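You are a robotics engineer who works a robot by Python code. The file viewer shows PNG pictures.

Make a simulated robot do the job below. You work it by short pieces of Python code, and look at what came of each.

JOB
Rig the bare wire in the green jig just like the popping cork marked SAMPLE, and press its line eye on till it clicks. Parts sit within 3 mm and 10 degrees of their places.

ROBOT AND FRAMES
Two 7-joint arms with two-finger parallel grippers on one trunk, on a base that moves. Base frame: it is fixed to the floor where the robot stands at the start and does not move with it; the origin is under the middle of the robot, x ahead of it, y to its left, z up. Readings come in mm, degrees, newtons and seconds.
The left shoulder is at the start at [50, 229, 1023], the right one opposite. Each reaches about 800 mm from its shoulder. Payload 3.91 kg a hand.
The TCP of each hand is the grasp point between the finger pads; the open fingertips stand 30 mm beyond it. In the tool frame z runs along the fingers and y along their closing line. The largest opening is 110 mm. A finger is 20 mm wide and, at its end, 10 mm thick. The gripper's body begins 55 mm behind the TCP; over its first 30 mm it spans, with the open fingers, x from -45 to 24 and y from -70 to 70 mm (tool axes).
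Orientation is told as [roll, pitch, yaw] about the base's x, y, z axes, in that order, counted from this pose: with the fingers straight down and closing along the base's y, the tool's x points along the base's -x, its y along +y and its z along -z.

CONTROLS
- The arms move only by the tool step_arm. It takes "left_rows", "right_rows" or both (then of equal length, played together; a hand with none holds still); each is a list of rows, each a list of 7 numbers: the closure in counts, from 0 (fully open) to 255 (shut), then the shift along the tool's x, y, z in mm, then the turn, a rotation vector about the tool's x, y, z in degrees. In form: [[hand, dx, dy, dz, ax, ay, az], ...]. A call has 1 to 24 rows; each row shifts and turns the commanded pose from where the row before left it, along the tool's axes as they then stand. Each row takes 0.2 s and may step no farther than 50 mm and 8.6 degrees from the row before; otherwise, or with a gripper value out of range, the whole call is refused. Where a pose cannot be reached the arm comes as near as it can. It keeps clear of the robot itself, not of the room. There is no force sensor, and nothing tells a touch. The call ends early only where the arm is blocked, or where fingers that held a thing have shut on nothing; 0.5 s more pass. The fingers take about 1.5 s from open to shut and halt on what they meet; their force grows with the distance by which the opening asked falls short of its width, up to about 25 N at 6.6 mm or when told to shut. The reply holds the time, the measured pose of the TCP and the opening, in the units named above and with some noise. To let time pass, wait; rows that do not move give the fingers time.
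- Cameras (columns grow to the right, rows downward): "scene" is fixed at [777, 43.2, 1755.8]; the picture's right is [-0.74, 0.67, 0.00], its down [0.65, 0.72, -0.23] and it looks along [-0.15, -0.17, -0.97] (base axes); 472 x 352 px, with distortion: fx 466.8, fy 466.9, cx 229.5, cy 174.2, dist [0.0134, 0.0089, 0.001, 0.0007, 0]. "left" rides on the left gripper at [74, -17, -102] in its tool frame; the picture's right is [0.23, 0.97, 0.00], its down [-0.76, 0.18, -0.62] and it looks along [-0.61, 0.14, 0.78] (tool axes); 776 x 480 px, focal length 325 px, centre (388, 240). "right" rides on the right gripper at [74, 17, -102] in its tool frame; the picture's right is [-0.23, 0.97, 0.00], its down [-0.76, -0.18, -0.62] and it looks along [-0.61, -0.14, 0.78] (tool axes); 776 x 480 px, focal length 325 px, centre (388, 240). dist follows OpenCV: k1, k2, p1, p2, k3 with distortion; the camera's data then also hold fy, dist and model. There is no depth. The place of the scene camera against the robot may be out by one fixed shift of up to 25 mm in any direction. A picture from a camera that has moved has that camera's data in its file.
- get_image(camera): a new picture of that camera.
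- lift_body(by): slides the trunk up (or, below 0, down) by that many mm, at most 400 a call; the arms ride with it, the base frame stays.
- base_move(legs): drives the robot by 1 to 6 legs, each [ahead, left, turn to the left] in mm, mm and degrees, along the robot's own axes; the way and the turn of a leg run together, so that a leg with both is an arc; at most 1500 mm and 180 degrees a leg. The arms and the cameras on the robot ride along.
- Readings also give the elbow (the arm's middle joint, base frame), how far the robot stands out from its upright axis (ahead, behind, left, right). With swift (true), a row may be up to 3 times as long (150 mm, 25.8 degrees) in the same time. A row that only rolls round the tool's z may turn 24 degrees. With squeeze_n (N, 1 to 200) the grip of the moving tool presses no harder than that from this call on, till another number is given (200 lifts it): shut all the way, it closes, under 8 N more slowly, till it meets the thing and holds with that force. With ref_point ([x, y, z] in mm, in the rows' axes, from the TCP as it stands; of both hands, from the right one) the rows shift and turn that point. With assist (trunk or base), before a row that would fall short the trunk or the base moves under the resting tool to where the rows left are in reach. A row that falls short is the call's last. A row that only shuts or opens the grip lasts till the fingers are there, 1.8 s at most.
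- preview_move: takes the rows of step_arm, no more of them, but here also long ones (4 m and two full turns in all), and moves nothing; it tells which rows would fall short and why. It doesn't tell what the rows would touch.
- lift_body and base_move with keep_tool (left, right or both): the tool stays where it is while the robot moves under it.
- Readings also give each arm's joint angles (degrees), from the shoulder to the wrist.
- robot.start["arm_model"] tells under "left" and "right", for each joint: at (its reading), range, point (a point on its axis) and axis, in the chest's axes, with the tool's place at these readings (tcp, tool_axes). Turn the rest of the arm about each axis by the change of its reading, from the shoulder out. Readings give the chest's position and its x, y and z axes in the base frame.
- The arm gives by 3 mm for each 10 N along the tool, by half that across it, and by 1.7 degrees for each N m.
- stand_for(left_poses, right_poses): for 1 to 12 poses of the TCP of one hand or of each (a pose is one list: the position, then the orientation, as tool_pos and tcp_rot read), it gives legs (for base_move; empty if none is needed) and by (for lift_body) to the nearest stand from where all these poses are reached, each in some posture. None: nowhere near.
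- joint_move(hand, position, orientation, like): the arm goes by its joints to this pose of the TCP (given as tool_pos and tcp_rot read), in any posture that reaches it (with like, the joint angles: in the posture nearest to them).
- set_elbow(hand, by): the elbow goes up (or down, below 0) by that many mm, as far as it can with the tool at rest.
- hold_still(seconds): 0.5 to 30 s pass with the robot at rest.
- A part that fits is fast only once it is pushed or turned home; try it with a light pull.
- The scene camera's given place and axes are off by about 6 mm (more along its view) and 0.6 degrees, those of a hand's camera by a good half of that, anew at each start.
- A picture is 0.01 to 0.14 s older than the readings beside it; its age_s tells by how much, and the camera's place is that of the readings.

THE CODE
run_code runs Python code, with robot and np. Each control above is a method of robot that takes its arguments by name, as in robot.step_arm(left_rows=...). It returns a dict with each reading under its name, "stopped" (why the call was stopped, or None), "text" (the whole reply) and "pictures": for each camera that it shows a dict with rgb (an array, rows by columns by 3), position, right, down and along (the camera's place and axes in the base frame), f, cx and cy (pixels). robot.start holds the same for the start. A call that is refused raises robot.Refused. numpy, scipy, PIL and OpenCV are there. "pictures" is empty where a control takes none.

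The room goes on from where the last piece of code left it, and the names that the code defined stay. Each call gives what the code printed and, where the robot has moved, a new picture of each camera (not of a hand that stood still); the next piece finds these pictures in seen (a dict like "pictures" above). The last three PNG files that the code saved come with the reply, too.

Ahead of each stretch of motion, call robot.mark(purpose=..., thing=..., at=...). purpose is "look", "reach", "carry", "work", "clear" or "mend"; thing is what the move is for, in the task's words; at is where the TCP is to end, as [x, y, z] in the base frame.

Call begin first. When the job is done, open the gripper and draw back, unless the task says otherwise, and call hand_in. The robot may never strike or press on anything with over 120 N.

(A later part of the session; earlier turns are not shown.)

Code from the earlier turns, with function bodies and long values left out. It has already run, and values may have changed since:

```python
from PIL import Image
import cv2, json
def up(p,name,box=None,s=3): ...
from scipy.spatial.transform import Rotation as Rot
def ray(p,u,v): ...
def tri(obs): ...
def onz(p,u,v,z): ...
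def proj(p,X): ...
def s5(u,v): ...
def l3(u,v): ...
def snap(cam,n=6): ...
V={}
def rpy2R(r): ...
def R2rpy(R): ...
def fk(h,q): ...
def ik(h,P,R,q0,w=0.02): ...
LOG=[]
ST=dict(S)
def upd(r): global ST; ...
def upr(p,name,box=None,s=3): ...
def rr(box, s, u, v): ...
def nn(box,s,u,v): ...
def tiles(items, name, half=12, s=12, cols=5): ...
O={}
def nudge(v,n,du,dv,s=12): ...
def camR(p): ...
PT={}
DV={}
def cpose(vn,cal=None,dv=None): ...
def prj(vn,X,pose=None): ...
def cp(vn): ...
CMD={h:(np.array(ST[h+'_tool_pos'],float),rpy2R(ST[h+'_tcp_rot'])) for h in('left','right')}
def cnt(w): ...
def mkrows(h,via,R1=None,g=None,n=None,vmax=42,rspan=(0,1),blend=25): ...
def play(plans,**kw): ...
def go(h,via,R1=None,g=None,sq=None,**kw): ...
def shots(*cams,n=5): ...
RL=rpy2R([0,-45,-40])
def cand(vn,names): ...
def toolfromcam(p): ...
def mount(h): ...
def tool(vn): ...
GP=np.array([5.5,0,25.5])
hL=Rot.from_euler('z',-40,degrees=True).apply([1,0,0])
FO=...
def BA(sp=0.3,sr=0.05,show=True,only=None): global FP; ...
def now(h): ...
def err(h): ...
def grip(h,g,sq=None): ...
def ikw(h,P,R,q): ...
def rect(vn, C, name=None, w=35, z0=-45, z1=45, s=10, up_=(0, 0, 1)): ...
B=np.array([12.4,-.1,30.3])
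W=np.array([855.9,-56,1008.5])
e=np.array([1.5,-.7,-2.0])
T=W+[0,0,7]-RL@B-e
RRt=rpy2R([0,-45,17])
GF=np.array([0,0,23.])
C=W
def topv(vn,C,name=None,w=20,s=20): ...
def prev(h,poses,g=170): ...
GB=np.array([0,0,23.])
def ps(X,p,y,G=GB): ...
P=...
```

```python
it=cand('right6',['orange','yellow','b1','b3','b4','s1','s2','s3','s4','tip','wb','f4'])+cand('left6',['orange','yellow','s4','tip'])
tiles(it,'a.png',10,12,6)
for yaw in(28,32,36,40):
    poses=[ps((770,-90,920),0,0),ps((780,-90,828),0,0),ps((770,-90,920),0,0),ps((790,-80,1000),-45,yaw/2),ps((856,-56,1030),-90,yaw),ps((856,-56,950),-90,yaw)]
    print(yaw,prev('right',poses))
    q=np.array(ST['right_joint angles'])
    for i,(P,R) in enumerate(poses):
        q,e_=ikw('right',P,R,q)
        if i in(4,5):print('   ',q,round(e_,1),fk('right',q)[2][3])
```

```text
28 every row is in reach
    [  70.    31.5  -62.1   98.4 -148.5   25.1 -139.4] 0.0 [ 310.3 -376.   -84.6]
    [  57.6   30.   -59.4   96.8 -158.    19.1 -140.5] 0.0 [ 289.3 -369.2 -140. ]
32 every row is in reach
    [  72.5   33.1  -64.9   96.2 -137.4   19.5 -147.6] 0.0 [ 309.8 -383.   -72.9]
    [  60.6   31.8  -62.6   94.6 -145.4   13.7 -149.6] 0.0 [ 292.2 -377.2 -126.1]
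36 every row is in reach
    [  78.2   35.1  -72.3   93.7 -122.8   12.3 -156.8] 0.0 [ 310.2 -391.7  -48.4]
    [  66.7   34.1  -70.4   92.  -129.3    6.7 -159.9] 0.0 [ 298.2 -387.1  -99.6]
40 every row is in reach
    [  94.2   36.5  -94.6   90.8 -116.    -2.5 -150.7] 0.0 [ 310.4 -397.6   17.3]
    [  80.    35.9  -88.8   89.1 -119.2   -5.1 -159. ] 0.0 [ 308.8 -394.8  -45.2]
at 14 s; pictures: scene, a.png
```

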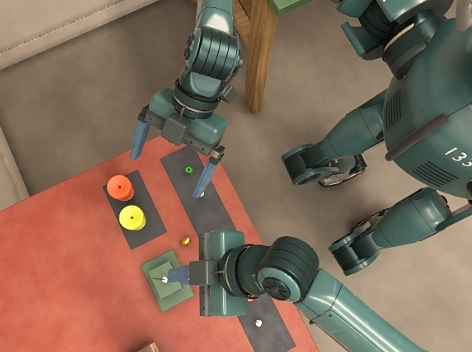

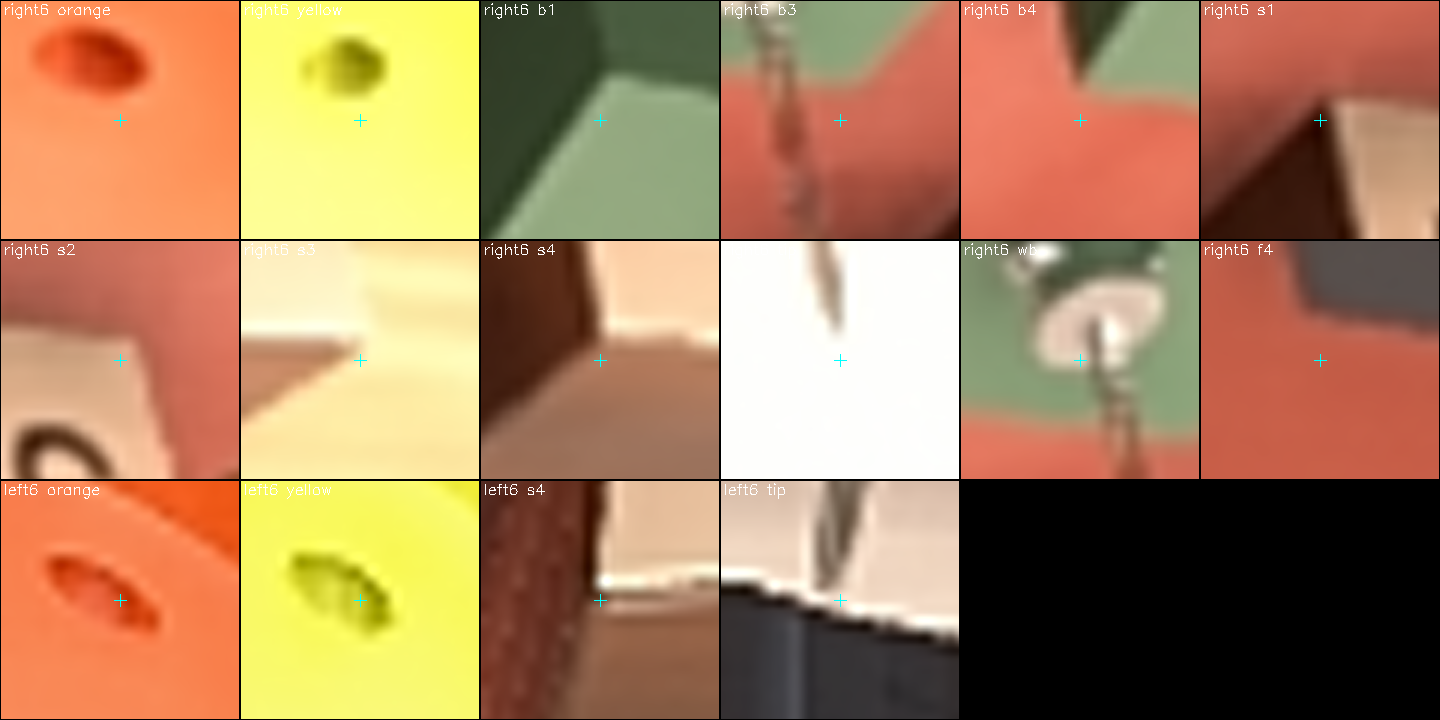

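```python
for (v,n,_,_),d in zip(it,[(-29,-59),(-17,-53),(7,-47),(16,-32),(0,-27),(11,-22),(14,-22),(8,-19),(4,-20),(0,-20),(20,-37),(-12,-46),(-16,-6),(-19,-7),(-4,-6),(-14,2)]):nudge(v,n,*d)
BA(sp=1,sr=.1)
for v in V:
    if v in DV:
        P,R=tool(v);p=V[v];t,M=mount(p['cam']);print(v,'fit',P,'cam-fit',p['position']-p['R']@M.T@t-P,'tcp-fit',p['tcp']-P,R2rpy(R))
```

```text
cost 84.3 dof 174 FP [0.9, 29.9, 9.7]
scene [-6.0, -6.58, -0.39, 0.43, 0.05, -0.05] [3.03, 2.53, 1.83, 0.16, 0.19, 0.11]
left [2.76, -0.28, 3.51, -0.05, -0.16, 0.2] [0.28, 0.43, 0.7, 0.11, 0.1, 0.07]
right [-3.54, -2.24, -1.36, 0.01, -0.18, 0.1] [0.37, 0.46, 0.68, 0.11, 0.11, 0.09]
left0 [-0.32, -0.03, -0.4, 0.01, -0.03, -0.01] max m3 0.34
left1 [-0.77, 0.06, -0.33, -0.02, 0.04, 0.04] max b3 0.63
left2 [-0.28, -0.73, -0.31, 0.04, -0.01, -0.08] max s2 0.29
left3 [0.28, -0.4, -0.29, -0.0, -0.0, 0.02] max b1 0.36
left4 [0.07, 0.22, -0.83, -0.01, 0.0, 0.04] max b2 0.2
left6 [0.44, -0.61, 0.36, 0.02, -0.02, 0.05] max yellow 0.16
right0 [0.02, 0.39, -0.05, -0.04, 0.0, -0.0] max m1 0.06
right1 [-0.12, -0.43, -0.03, 0.04, 0.01, 0.03] max yellow 0.62
right6 [0.2, 0.99, 1.59, -0.03, -0.01, -0.05] max b4 0.34
scene0 [0.0] max b4 0.48
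b1 [828.1 -78.2 852.5] [0.8 0.6 0.7]
b2 [842.9 -24.1 852.7] [0.8 0.6 0.7]
b3 [884.9 -35.6 852.9] [0.9 0.6 0.8]
b4 [869.7 -89.4 853.4] [0.9 0.6 0.8]
brass [744.7  19.9 836.7] [0.8 0.5 0.7]
f1 [ 758.3 -269.1  820.2] [0.8 0.9 0.8]
f2 [ 795.7 -128.6  820.1] [0.8 0.7 0.8]
f3 [ 873.3 -149.4  820.2] [1.  0.8 0.8]
f4 [ 835.7 -290.   820.2] [1.  0.9 0.8]
green [ 681.4 -194.8  833.8] [0.7 0.8 0.9]
m1 [ 637.2 -236.7  820.2] [0.8 0.8 0.8]
m2 [753.6 198.4 820.2] [0.8 0.7 0.8]
m3 [826.3 179.2 820.2] [0.9 0.8 0.8]
m4 [ 709.6 -256.5  820.2] [0.8 0.8 0.8]
orange [ 807.3 -241.   894.8] [0.8 0.8 0.8]
red [759.6  75.7 833.7] [0.8 0.5 0.7]
s1 [947.9  12.8 820.1] [1.1 0.7 0.9]
s2 [983.7 146.4 819.9] [1.3 0.8 0.9]
s3 [984.6 146.8 869.8] [1.3 0.8 0.9]
s4 [948.2  12.8 870.6] [1.1 0.7 0.9]
tip [ 855.9  -56.4 1007.7] [0.8 0.6 0.6]
wb [856.3 -56.8 861.7] [0.9 0.6 0.7]
white [ 694.9 -143.2  834.6] [0.7 0.7 1. ]
yellow [ 826.4 -180.4  894.8] [0.8 0.7 0.7]
left0 fit [ 466.3  128.8 1124.5] cam-fit [ 0.2  0.5 -0.3] tcp-fit [ 0.8 -0.2  0.1] [-0.   0.1  0. ]
right0 fit [ 327.2 -130.1 1115. ] cam-fit [-0.3  0.1 -0.3] tcp-fit [0.4 1.8 0.2] [ 0.1 -0.1 -0.2]
left1 fit [ 735.5  100.7 1123.9] cam-fit [ 0.2  0.7 -0.3] tcp-fit [-1.3  0.6  1.4] [ -0.   -0.  -15.2]
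right1 fit [ 533.2 -111.3 1115.9] cam-fit [ 0.4 -0.1  0.3] tcp-fit [1.2 0.2 1. ] [  0.1   0.  -15.5]
left2 fit [ 704.9   56.4 1041.5] cam-fit [0.6 0.2 0.7] tcp-fit [ 0.5  0.2 -1. ] [ -0.  -44.9 -40.2]
left3 fit [727.7  34.8 876. ] cam-fit [ 0.2 -0.4  0.4] tcp-fit [ 0.1 -0.6  0.5] [ -0.  -45.  -40.2]
left4 fit [735.1  28.8 851.4] cam-fit [ 0.6 -0.5 -0.3] tcp-fit [-0.4 -0.3  1.2] [ -0.  -44.9 -40.2]
left6 fit [ 812.6  -21.5 1049.9] cam-fit [-0.4 -0.1  0.7] tcp-fit [-0.1  0.9  0.3] [ -0.1 -45.2 -40.3]
right6 fit [ 713.7 -171.6 1041.2] cam-fit [-1.7 -0.2 -0.9] tcp-fit [ 0.9 -0.   0.3] [  0.2 -45.   16.8]
at 14 s; pictures: none, as the robot has not moved
```

```python
def pad(pl,n):return (pl[0]+[[pl[2],0,0,0,0,0,0]]*(n-len(pl[0])),pl[1],pl[2])
Pl,Rl=ps((748,64,1028),-38,-40)
Pr,Rr=ps((779,-89.7,868),0,0)
a=pad(mkrows('left',[Pl],Rl,cnt(40),n=6),12)
b=mkrows('right',[Pr+[-8,-3,70],Pr],Rr,cnt(36),n=12,blend=45,rspan=(0,.9))
print(robot.preview_move(left_rows=a[0],right_rows=b[0])['text'])
robot.mark(purpose='mend',thing='brass weight',at=[780,-89.7,851])
r=play({'left':a,'right':b})
shots('left','right','scene')
upr(V['right7'],'a.png',(300,60,480,220),6)
topv('right7',[780.3,-89.7,828],'b.png')
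```

```text
every row is in reach
left t 17.0 stopped None cmd [ 737.2   73.1 1046.1] [ -0. -38. -40.] got [736.3, 71.5, 1046.7] [-0.2, -37.9, -40.2] w 40.1 q [117.8, 42.8, -89.1, 112.5, -91.0, 74.1, -131.3] chest [251.8, 100.2, 1022.9]
right t 17.0 stopped None cmd [779.  -89.7 891. ] [0. 0. 0.] got [778.7, -89.4, 890.1] [0.0, -0.2, -0.3] w 35.8 q [98.3, 10.7, -93.6, 62.4, -81.9, 91.9, -143.7] chest [251.8, 100.2, 1022.9]
views 7
at 17 s; pictures: scene, right, left, a.png, b.png
```

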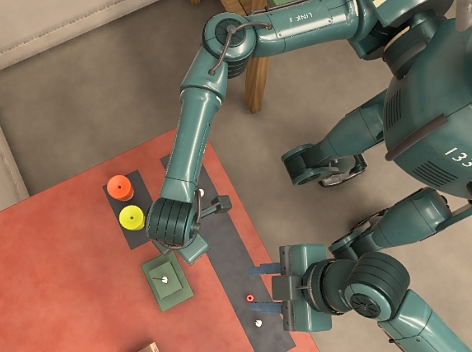

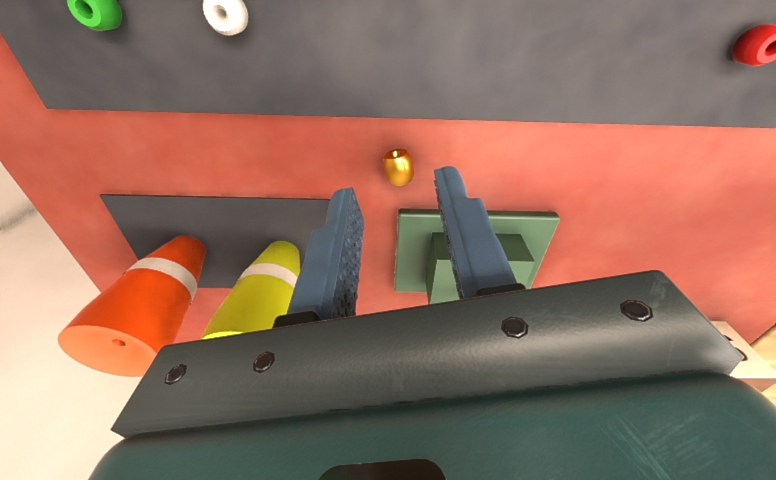

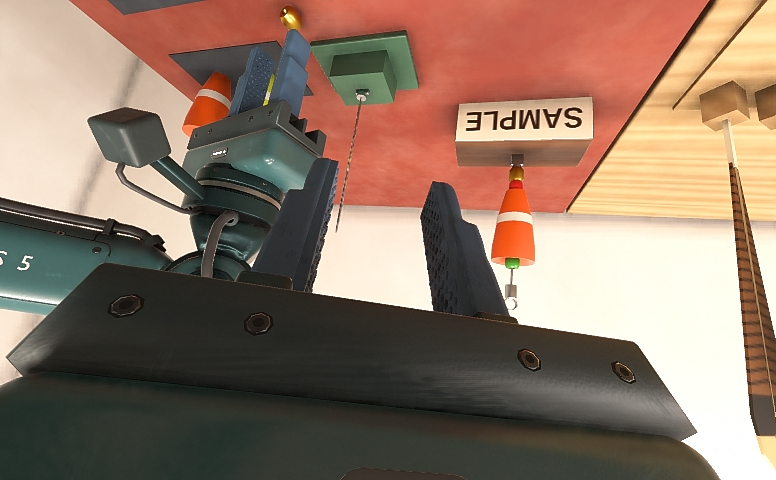

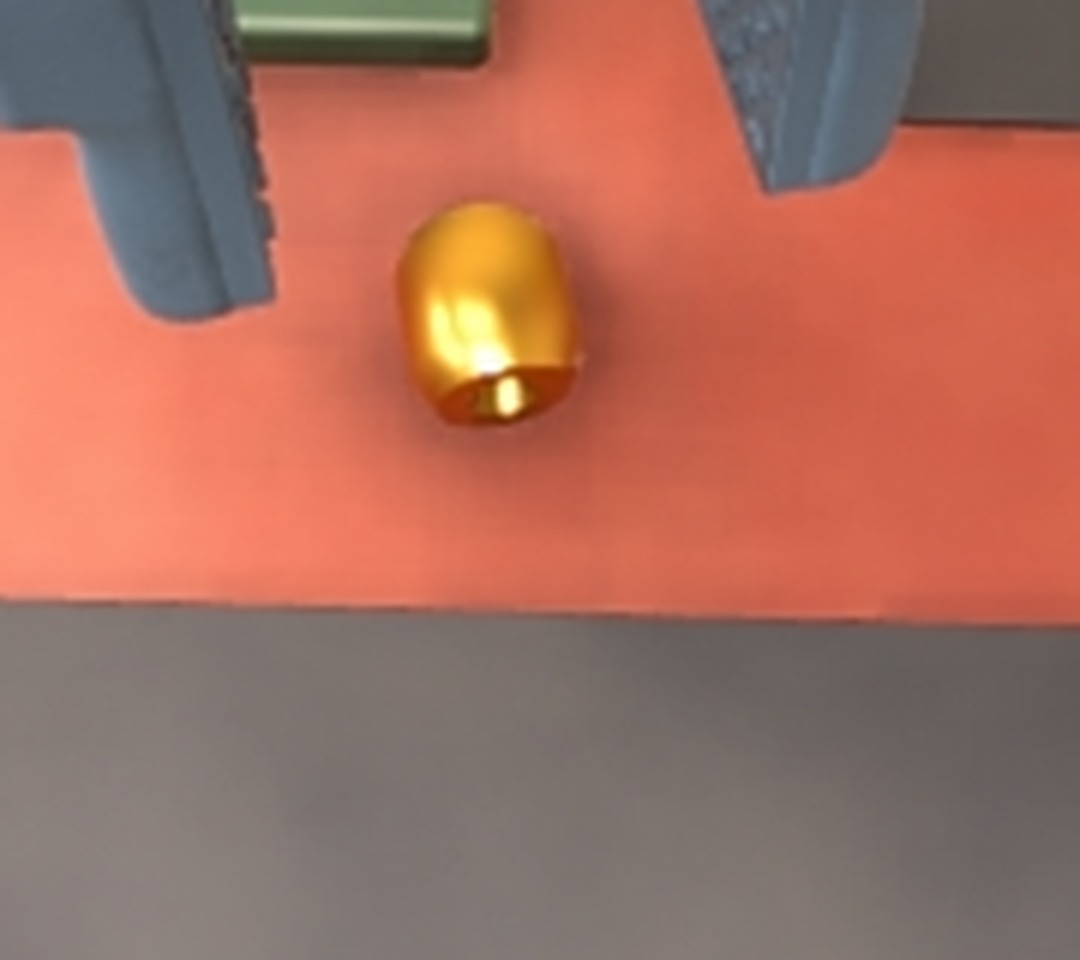

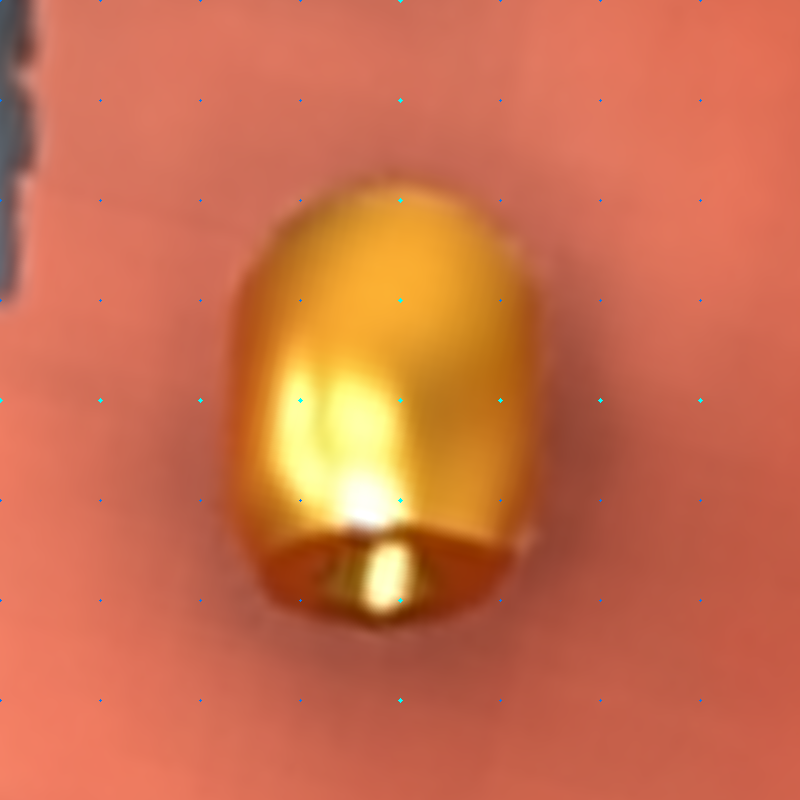

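```python
it=cand('right7',['m4','f1','white','green','orange','red'])+cand('left7',['f1','f3','b1','b2','b3','b4','s1','s2','s3','s4','tip','wb'])
tiles(it+[('right7','fa',352,188),('right7','fb',434,170),('right7','fc',363,221)],'a.png',10,12,6)
```

```text
at 17 s; pictures: a.png
```

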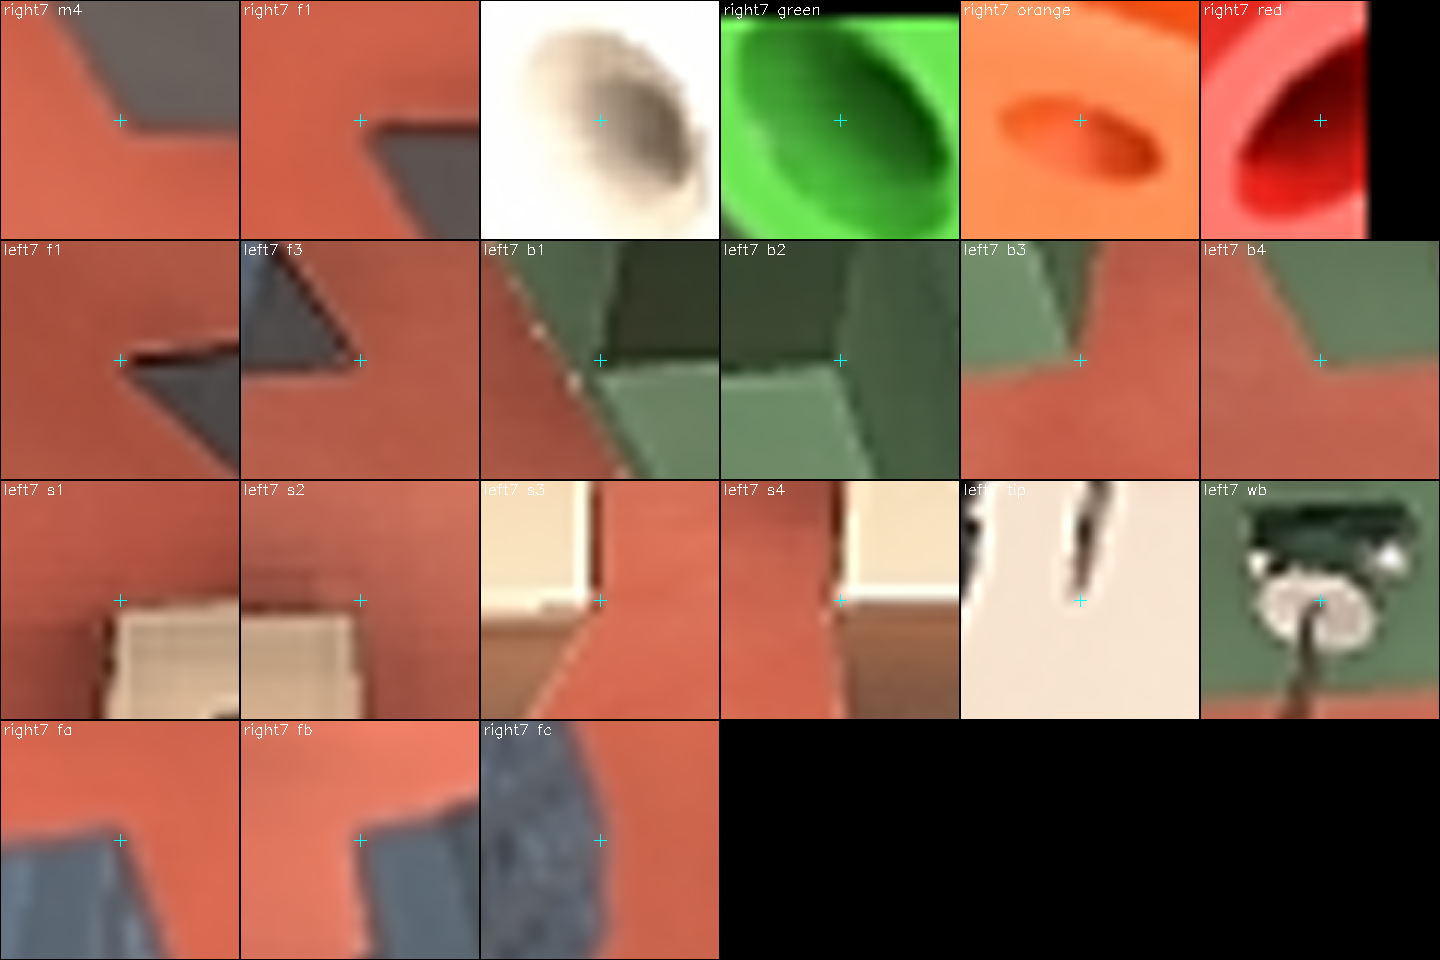

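```python
def apply(it,ds):
    for (v,n,_,_),d in zip(it,ds):
        if d is None: del O[v,n]
        else: nudge(v,n,*d)
apply(it,[(8,12),(2,13),None,(3,10),(2,19),None,(-2,10),(-2,9),(0,12),(-5,6),(-8,6),(-1,11),(-4,11),(-7,12),(-6,10),(-1,2),(-4,2),(-4,10)])
FO+=[('right7',10,-1,352+1/12,188-14/12),('right7',10,1,434-8/12,170-9/12)]
BA(sp=.8,sr=.07,only=['tip','wb','m4','red','green','orange','s1'])
P,R=tool('right7');print(P,R2rpy(R))
hole=onz(cp('right7'),*rr((300,60,480,220),6,508,396),827.5);print('hole',hole)
topv('right7',[780,-89.1,827.5],'b.png')
```

```text
cost 101.4 dof 210 FP [0.86, 29.89, 9.68]
scene [-6.18, -6.78, -0.39, 0.41, 0.06, -0.04] [2.89, 2.4, 1.57, 0.15, 0.18, 0.1]
left [2.76, -0.29, 3.52, -0.06, -0.16, 0.21] [0.24, 0.37, 0.56, 0.09, 0.08, 0.06]
right [-3.53, -2.31, -1.24, -0.0, -0.18, 0.1] [0.27, 0.39, 0.57, 0.09, 0.08, 0.07]
left0 [-0.39, 0.04, -0.35, 0.0, -0.04, -0.01] max m3 0.34
left1 [-0.68, 0.08, -0.35, -0.03, 0.02, 0.03] max b3 0.59
left2 [-0.32, -0.72, -0.24, 0.02, -0.01, -0.07] max b3 0.34
left3 [0.29, -0.27, -0.17, -0.0, -0.0, 0.02] max s1 0.33
left4 [0.1, 0.35, -0.66, -0.01, 0.0, 0.03] max b2 0.24
left6 [0.39, -0.58, 0.28, 0.0, -0.0, 0.03] max yellow 0.16
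left7 [0.26, -0.16, -0.26, 0.04, 0.01, -0.0] max s4 0.36
right0 [0.06, 0.48, -0.05, -0.04, 0.0, -0.0] max m1 0.12
right1 [-0.02, -0.38, -0.12, 0.03, 0.01, 0.03] max yellow 0.65
right6 [0.11, 1.06, 1.73, -0.03, -0.01, -0.04] max b1 0.35
right7 [-0.35, -0.38, 0.14, 0.02, -0.01, -0.0] max m4 0.13
scene0 [0.0] max b4 0.5
green [ 681.4 -194.7  834.1] [0.5 0.6 0.7]
m4 [ 709.7 -256.4  820.4] [0.6 0.6 0.6]
orange [ 807.3 -240.9  895.1] [0.6 0.6 0.6]
red [759.7  75.7 833.9] [0.6 0.4 0.6]
s1 [948.1  12.7 820.3] [0.8 0.5 0.7]
tip [ 856.   -56.5 1007.7] [0.6 0.5 0.5]
wb [856.5 -56.9 861.9] [0.6 0.5 0.6]
[777.9 -90.6 889.3] [ 0.  -0.2 -0.1]
hole [771.2 -89.3 827.5]
at 17 s; pictures: b.png
```

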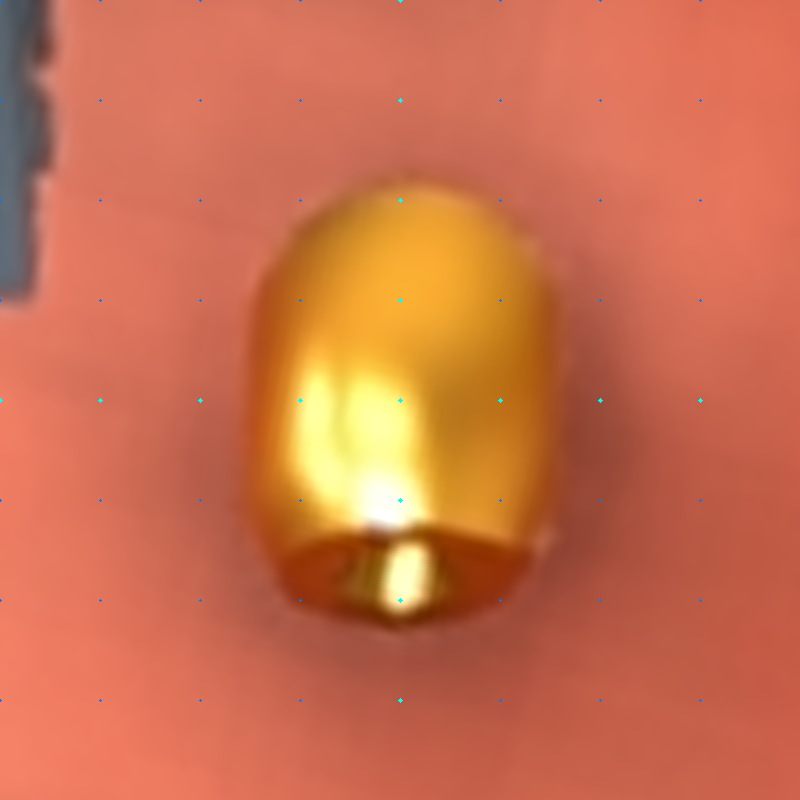

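```python
e=P-CMD['right'][0]
r=go('right',[np.array([779.6,-89.3,850.6])-e],rpy2R([0,0,-1]),n=4)
shots('left','right')
it=cand('right8',['m4','f1','green','white'])
tiles(it,'a.png',10,12,4)
P,R=tool('right8');print(P,R2rpy(R))
upr(V['right8'],'b.png',(300,120,480,260),6)
upr(V['left8'],'c.png',(170,0,380,160),5)
```

```text
right t 18.3 stopped None cmd [780.7 -88.4 852.3] [ 0.  0. -1.] got [780.8, -87.1, 852.4] [0.0, -0.1, -0.7] w 35.8 q [94.8, 10.4, -95.1, 62.6, -84.0, 88.3, -142.5] chest [251.8, 100.2, 1022.9]
views 8
[779.2 -87.1 849.6] [ 0.  -0.1 -0.9]
at 18 s; pictures: scene, right, a.png, b.png, c.png
```

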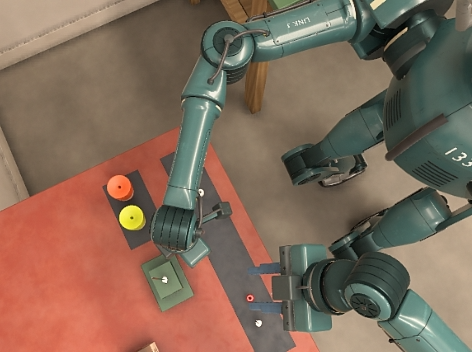

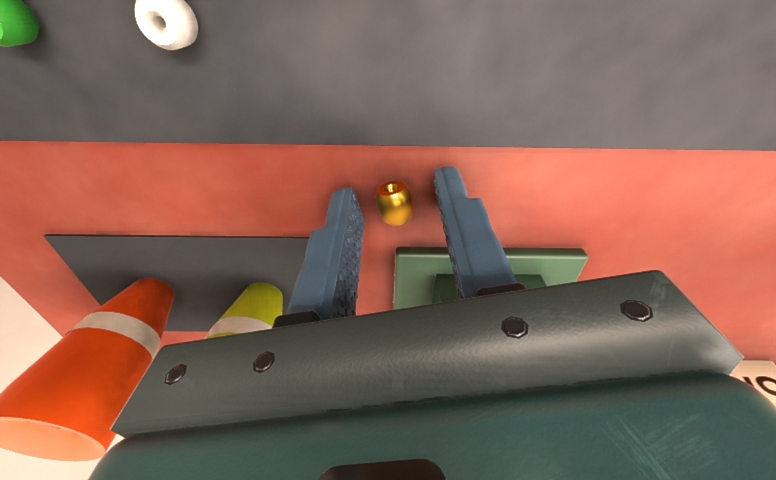

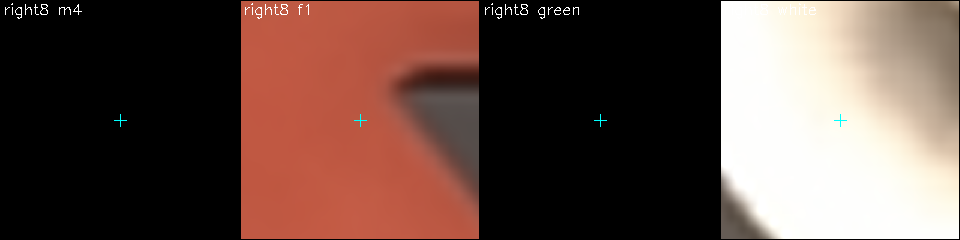

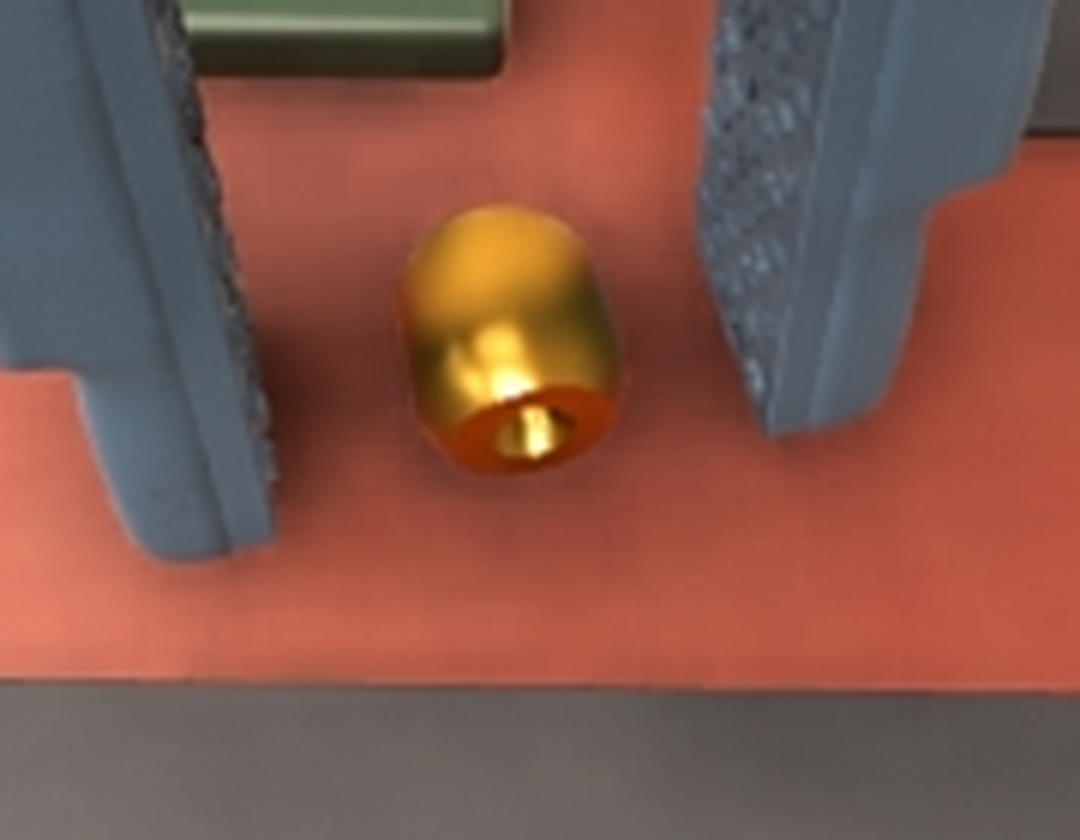

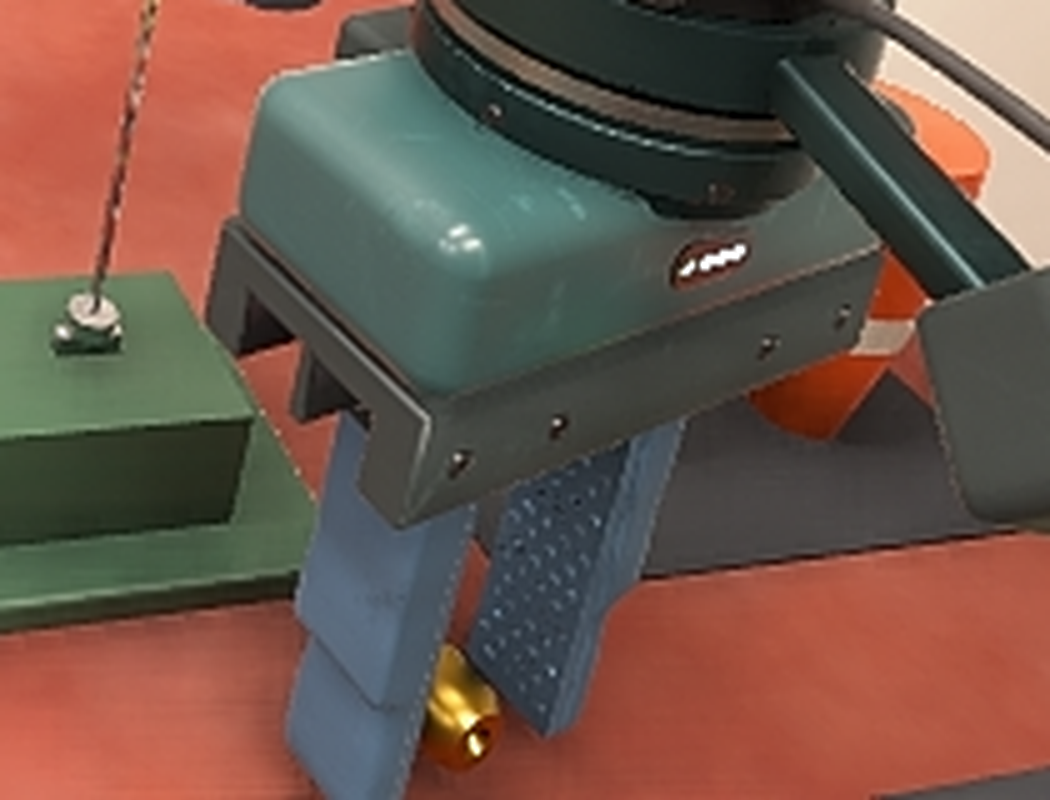

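```python
apply(it,[None,(32,-29),None,None])
O['right7','bh']=rr((300,60,480,220),6,508,396);O['right8','bh']=rr((300,120,480,260),6,530,430);O['left7','bh']=rr((170,0,380,160),5,477,741)
BA(sp=.8,sr=.07,show=False)
P,R=tool('right8');print(P,DV['right8'],PT['bh'],R.T@(PT['bh']-P))
X=P+R@[9.7,-18.8,30];print(prj('left7',X),rr((170,0,380,160),5,549,739))
```

```text
[779.8 -88.3 850.2] [-1.   1.   0.1 -0.  -0.   0. ] [771.5 -88.9 826.7] [ 8.3 -0.8 23.5]
[270.6  11.2] (269.7, 11.699999999999989)
at 18 s; pictures: none, as the robot has not moved
```

```python
r=grip('right',255,200)
shots('right')
if not r['stopped']:
    r=go('right',[CMD['right'][0]+[0,0,25]],n=4)
    shots('right','left')
def crop(vn,box,s):
    im=Image.fromarray(np.array(V[vn]['rgb'],dtype=np.uint8)).crop(box);return np.array(im.resize((im.width*s,im.height*s),Image.LANCZOS).rotate(180))
Image.fromarray(np.hstack([crop(v,(355,160,435,250),8) for v in('right9','right10')])).save('a.png')
```

```text
right t 19.0 stopped None cmd [780.7 -88.4 852.3] [ 0.  0. -1.] got [780.9, -86.9, 852.5] [0.0, -0.2, -0.7] w 14.2 q [94.8, 10.4, -95.1, 62.6, -84.0, 88.3, -142.5] chest [251.8, 100.2, 1022.9]
views 9
right t 20.2 stopped None cmd [780.7 -88.4 877.3] [ 0.  0. -1.] got [780.7, -88.3, 876.2] [0.0, -0.2, -0.7] w 14.1 q [96.9, 10.2, -93.9, 61.8, -82.8, 90.7, -143.0] chest [251.8, 100.2, 1022.9]
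views 10
at 20 s; pictures: scene, right, a.png
```

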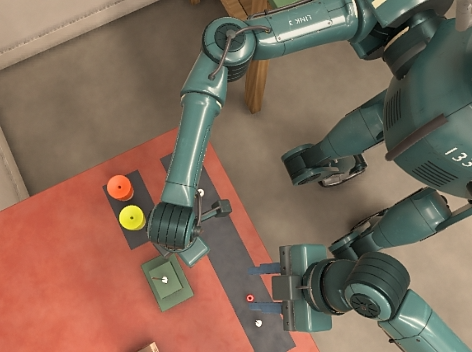

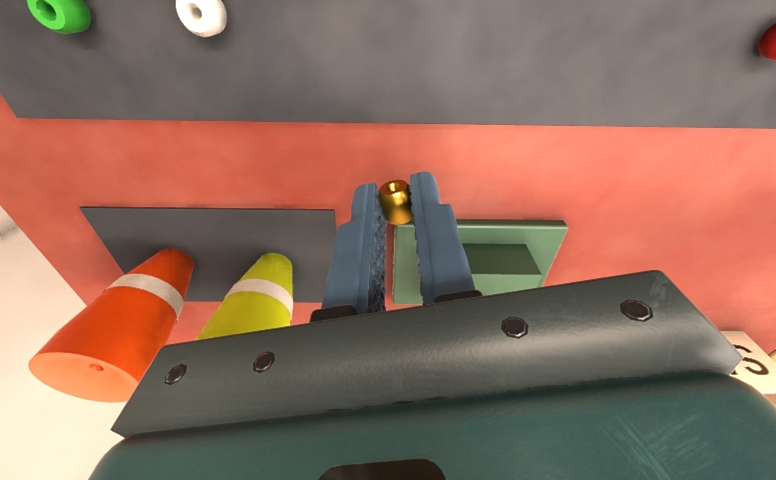

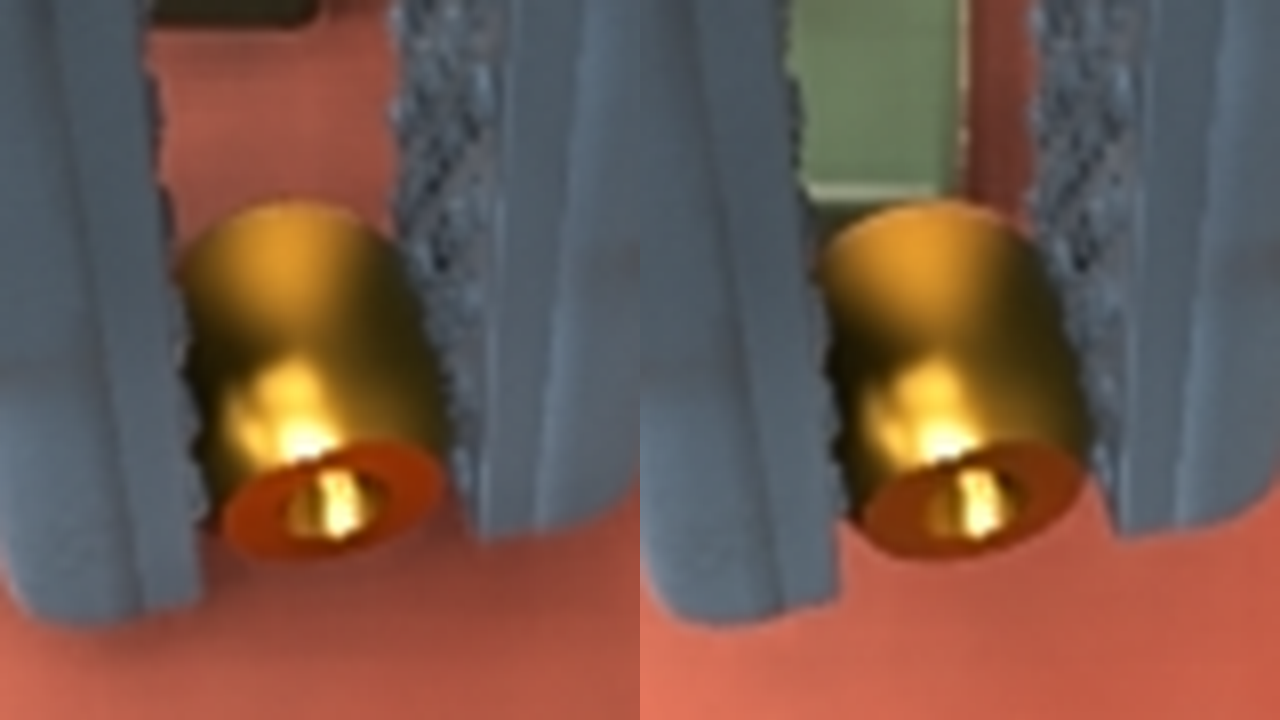

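```python
def intool(vn,u,v,ax,val):
    P,R=tool(vn);o,d=ray(cp(vn),u,v);o=R.T@(o-P);d=R.T@d
    ax=np.array(ax,float);return o+d*(val-o@ax)/(d@ax)
B=intool('right10',392.9,186.9,[0,0,1],23.9);print(B)
W=np.array([856.,-56.5,1007.8])
RH=rpy2R([0,-90,31]);hH=RH[:,2]
T=W+[0,0,9]-RH@B+[0,0,1.5]
P=CMD['right'][0]
pl=mkrows('right',[P+[-4,0,60],T-45*hH+[0,0,12],T+[0,0,10],T],RH,n=20,blend=[40,40,8],rspan=(.05,.9))
pv=robot.preview_move(right_rows=pl[0])['text'];print(pv)
def trace(h,rows,pts):
    P,R=CMD[h]
    for rw in rows:
        P=P+R@rw[1:4];R=R@Rot.from_rotvec(np.radians(rw[4:])).as_matrix();print(R2rpy(R),*[P+R@p for p in pts])
trace('right',pl[0],[B,[-10,0,30],[105,17,-102]])
```

```text
[ 8.4  0.1 23.9]
every row is in reach
[ 0.  0. -1.] [772.2 -88.2 854.9] [790.6 -88.6 848.8] [675.9 -69.6 980.8]
[ 0.  0. -1.] [771.9 -88.2 859.1] [790.3 -88.6 853. ] [675.7 -69.6 985. ]
[ 0.3 -1.1 -0.7] [771.9 -88.1 865.7] [790.5 -88.4 860. ] [673.1 -70.7 989.8]
[ 1.5 -5.6  0.5] [773.2 -87.8 874.1] [792.2 -87.5 869.8] [664.7 -75.2 990.4]
[  2.9 -11.    1.9] [774.9 -87.3 884.4] [794.1 -86.4 881.9] [655.6 -80.5 990.2]
[  4.3 -17.3   3.3] [777.3 -86.7 896.5] [796.6 -85.2 896.2] [647.2 -86.7 989. ]
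[  5.7 -24.2   4.7] [780.7 -86.1 910.2] [799.9 -83.9 912.2] [640.7 -93.3 986.5]
[  7.1 -31.6   6.1] [785.1 -85.4 925.1] [803.8 -82.7 929.6] [ 637.1 -100.2  982.8]
[  8.5 -39.3   7.5] [790.3 -84.7 941.1] [808.1 -81.6 948.1] [ 636.7 -106.9  978.1]
[  9.8 -47.3   8.8] [796.  -84.1 957.7] [812.6 -80.5 967.1] [ 639.9 -113.1  972.9]
[ 11.  -55.2  10. ] [801.7 -83.4 974.7] [816.7 -79.6 986.4] [ 646.2 -118.6  967.7]
[ 12.2 -63.1  11.2] [807.3 -82.4 991.6] [ 820.5  -78.6 1005.3] [ 655.6 -122.8  962.9]
[ 13.3 -70.6  12.3] [ 814.1  -80.4 1007.5] [ 825.3  -76.5 1022.9] [ 668.9 -124.8  958.6]
[ 14.3 -77.6  13.3] [ 823.4  -76.2 1020.5] [ 832.5  -72.6 1037.2] [ 686.6 -123.6  953.3]
[ 15.2 -84.   14.2] [ 834.4  -69.9 1026.9] [ 841.6  -66.5 1044.6] [ 707.2 -119.2  944. ]
[ 15.9 -89.6  14.9] [ 844.2  -63.6 1028.7] [ 849.6  -60.5 1047.1] [ 726.8 -113.9  933.1]
code31:16: UserWarning: Gimbal lock detected. Setting third angle to zero since it is not possible to uniquely determine all angles.
  trace('right',pl[0],[B,[-10,0,30],[105,17,-102]])
[ 31. -90.   0.] [ 851.9  -59.  1028.2] [ 857.2  -55.9 1046.7] [ 735.3 -109.3  931.7]
[ 31. -90.   0.] [ 855.9  -56.5 1024.1] [ 861.2  -53.4 1042.5] [ 739.3 -106.9  927.5]
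[ 31. -90.   0.] [ 856.   -56.5 1019.8] [ 861.3  -53.4 1038.2] [ 739.4 -106.8  923.2]
[ 31. -90.   0.] [ 856.   -56.5 1018.3] [ 861.3  -53.4 1036.7] [ 739.4 -106.8  921.7]
at 20 s; pictures: scene
```

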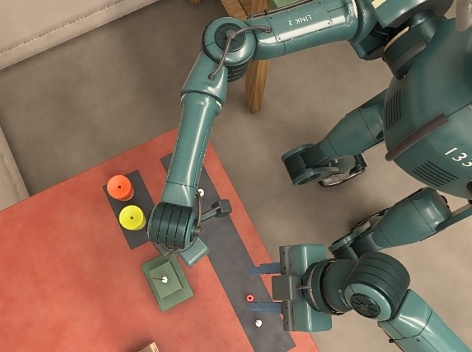

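```python
import warnings;warnings.filterwarnings('ignore')
robot.mark(purpose='carry',thing='brass weight',at=(np.array([856,-56.5,945])-RH@B).tolist())
r=play({'right':pl})
shots('left','right','scene')
def look(k,C,cams=('left','right'),name='a.png',**kw):
    a=dict(w=17,z0=-20,z1=35,s=20);a.update(kw)
    Image.fromarray(np.hstack([rect(c+str(k),C,**a) for c in cams])).save(name)
def same(vn,old):
    for k in('position','right','down','along','R'):V[vn][k]=V[old][k]
    DV[vn]=DV[old]
same('left11','left7')
look(11,W)
P,R=tool('right11');print(P+R@B,V['right11']['tcp']+V['right11']['rot']@B,R[:,0].round(3).tolist())
topv('scene11',[W[0],W[1],(P+R@B)[2]+17],'b.png')
```

```text
right t 24.4 stopped None cmd [ 835.5  -68.9 1026.7] [ 31. -90.   0.] got [835.4, -68.7, 1027.4] [61.9, -89.9, -31.0] w 14.1 q [76.5, 34.6, -71.2, 97.1, -148.8, 18.1, -132.5] chest [251.8, 100.2, 1022.8]
views 11
[ 854.7  -58.1 1017.7] [ 855.9  -56.4 1018.9] [0.001, 0.001, -1.0]
at 24 s; pictures: scene, right, a.png, b.png
```

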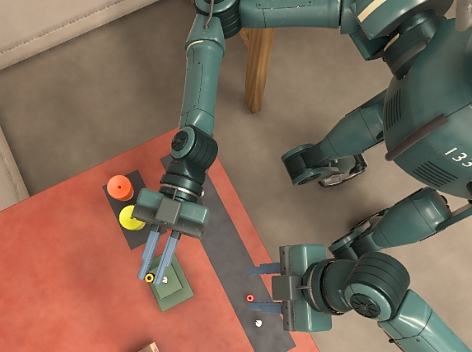

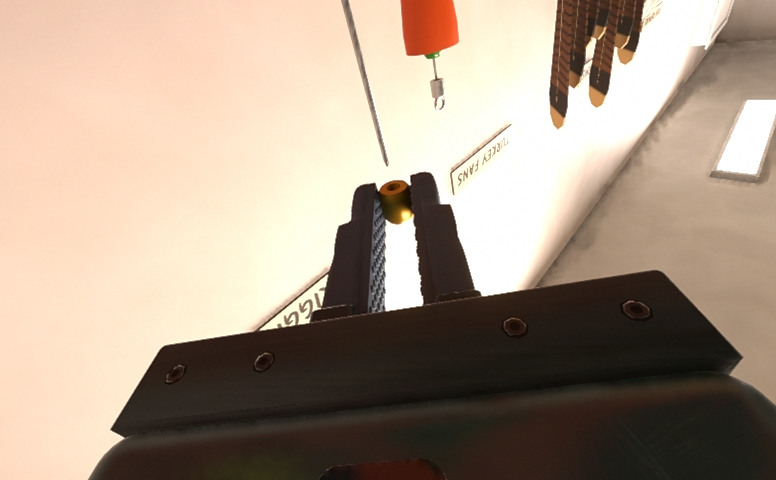

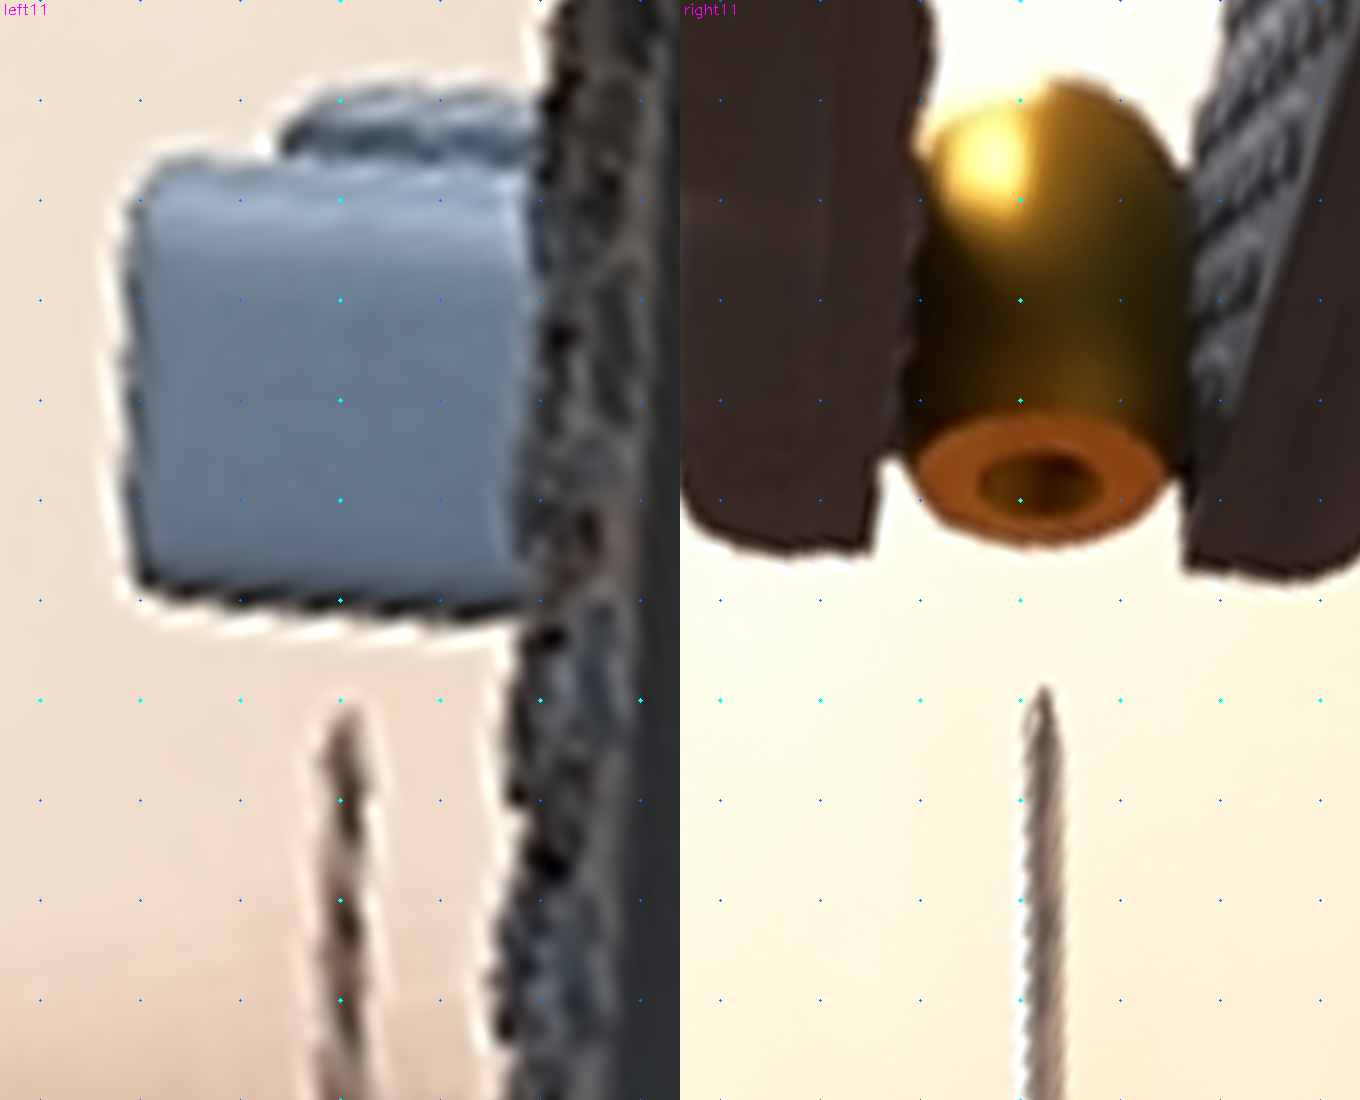

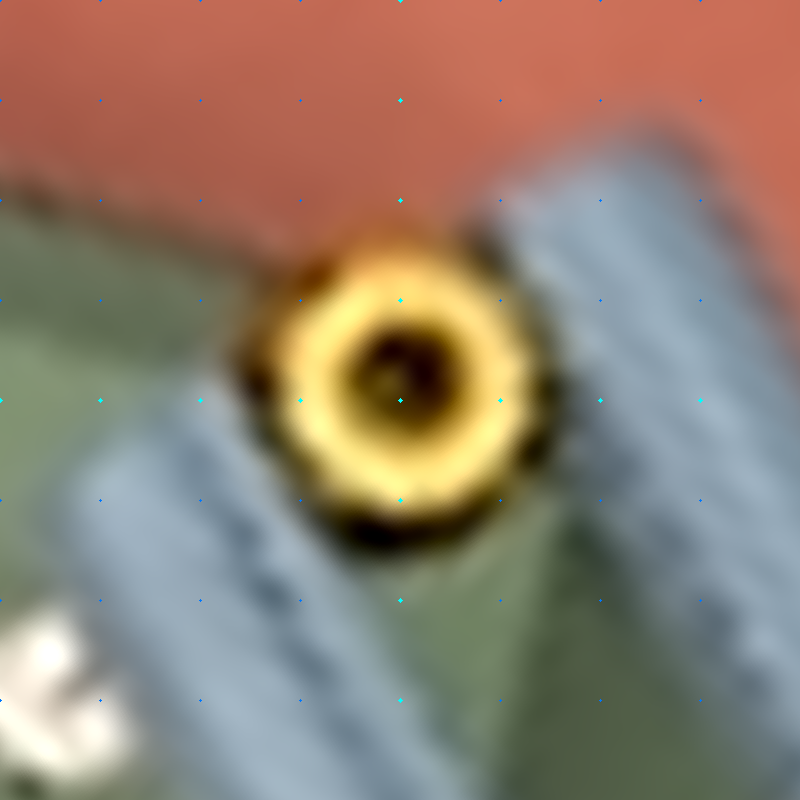

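```python
P=CMD['right'][0]-0.7*hH
pl=mkrows('right',[P+[0,0,-5],P+[0,0,-75]],n=11,blend=2)
pv=robot.preview_move(right_rows=pl[0])['text'];print(pv)
if 'every' in pv:
    r=play({'right':pl})
    shots('left','right','scene');same('left12','left7')
    look(12,W+[0,0,-60],z0=-30,z1=70,w=30,s=10)
```

```text
every row is in reach
right t 26.9 stopped None cmd [834.9 -69.2 951.7] [ 31. -90.   0.] got [835.5, -68.3, 952.4] [52.7, -89.8, -21.9] w 14.1 q [61.2, 32.2, -63.5, 95.7, -152.8, 14.9, -141.6] chest [251.8, 100.2, 1022.2]
views 12
at 27 s; pictures: scene, right, a.png
```

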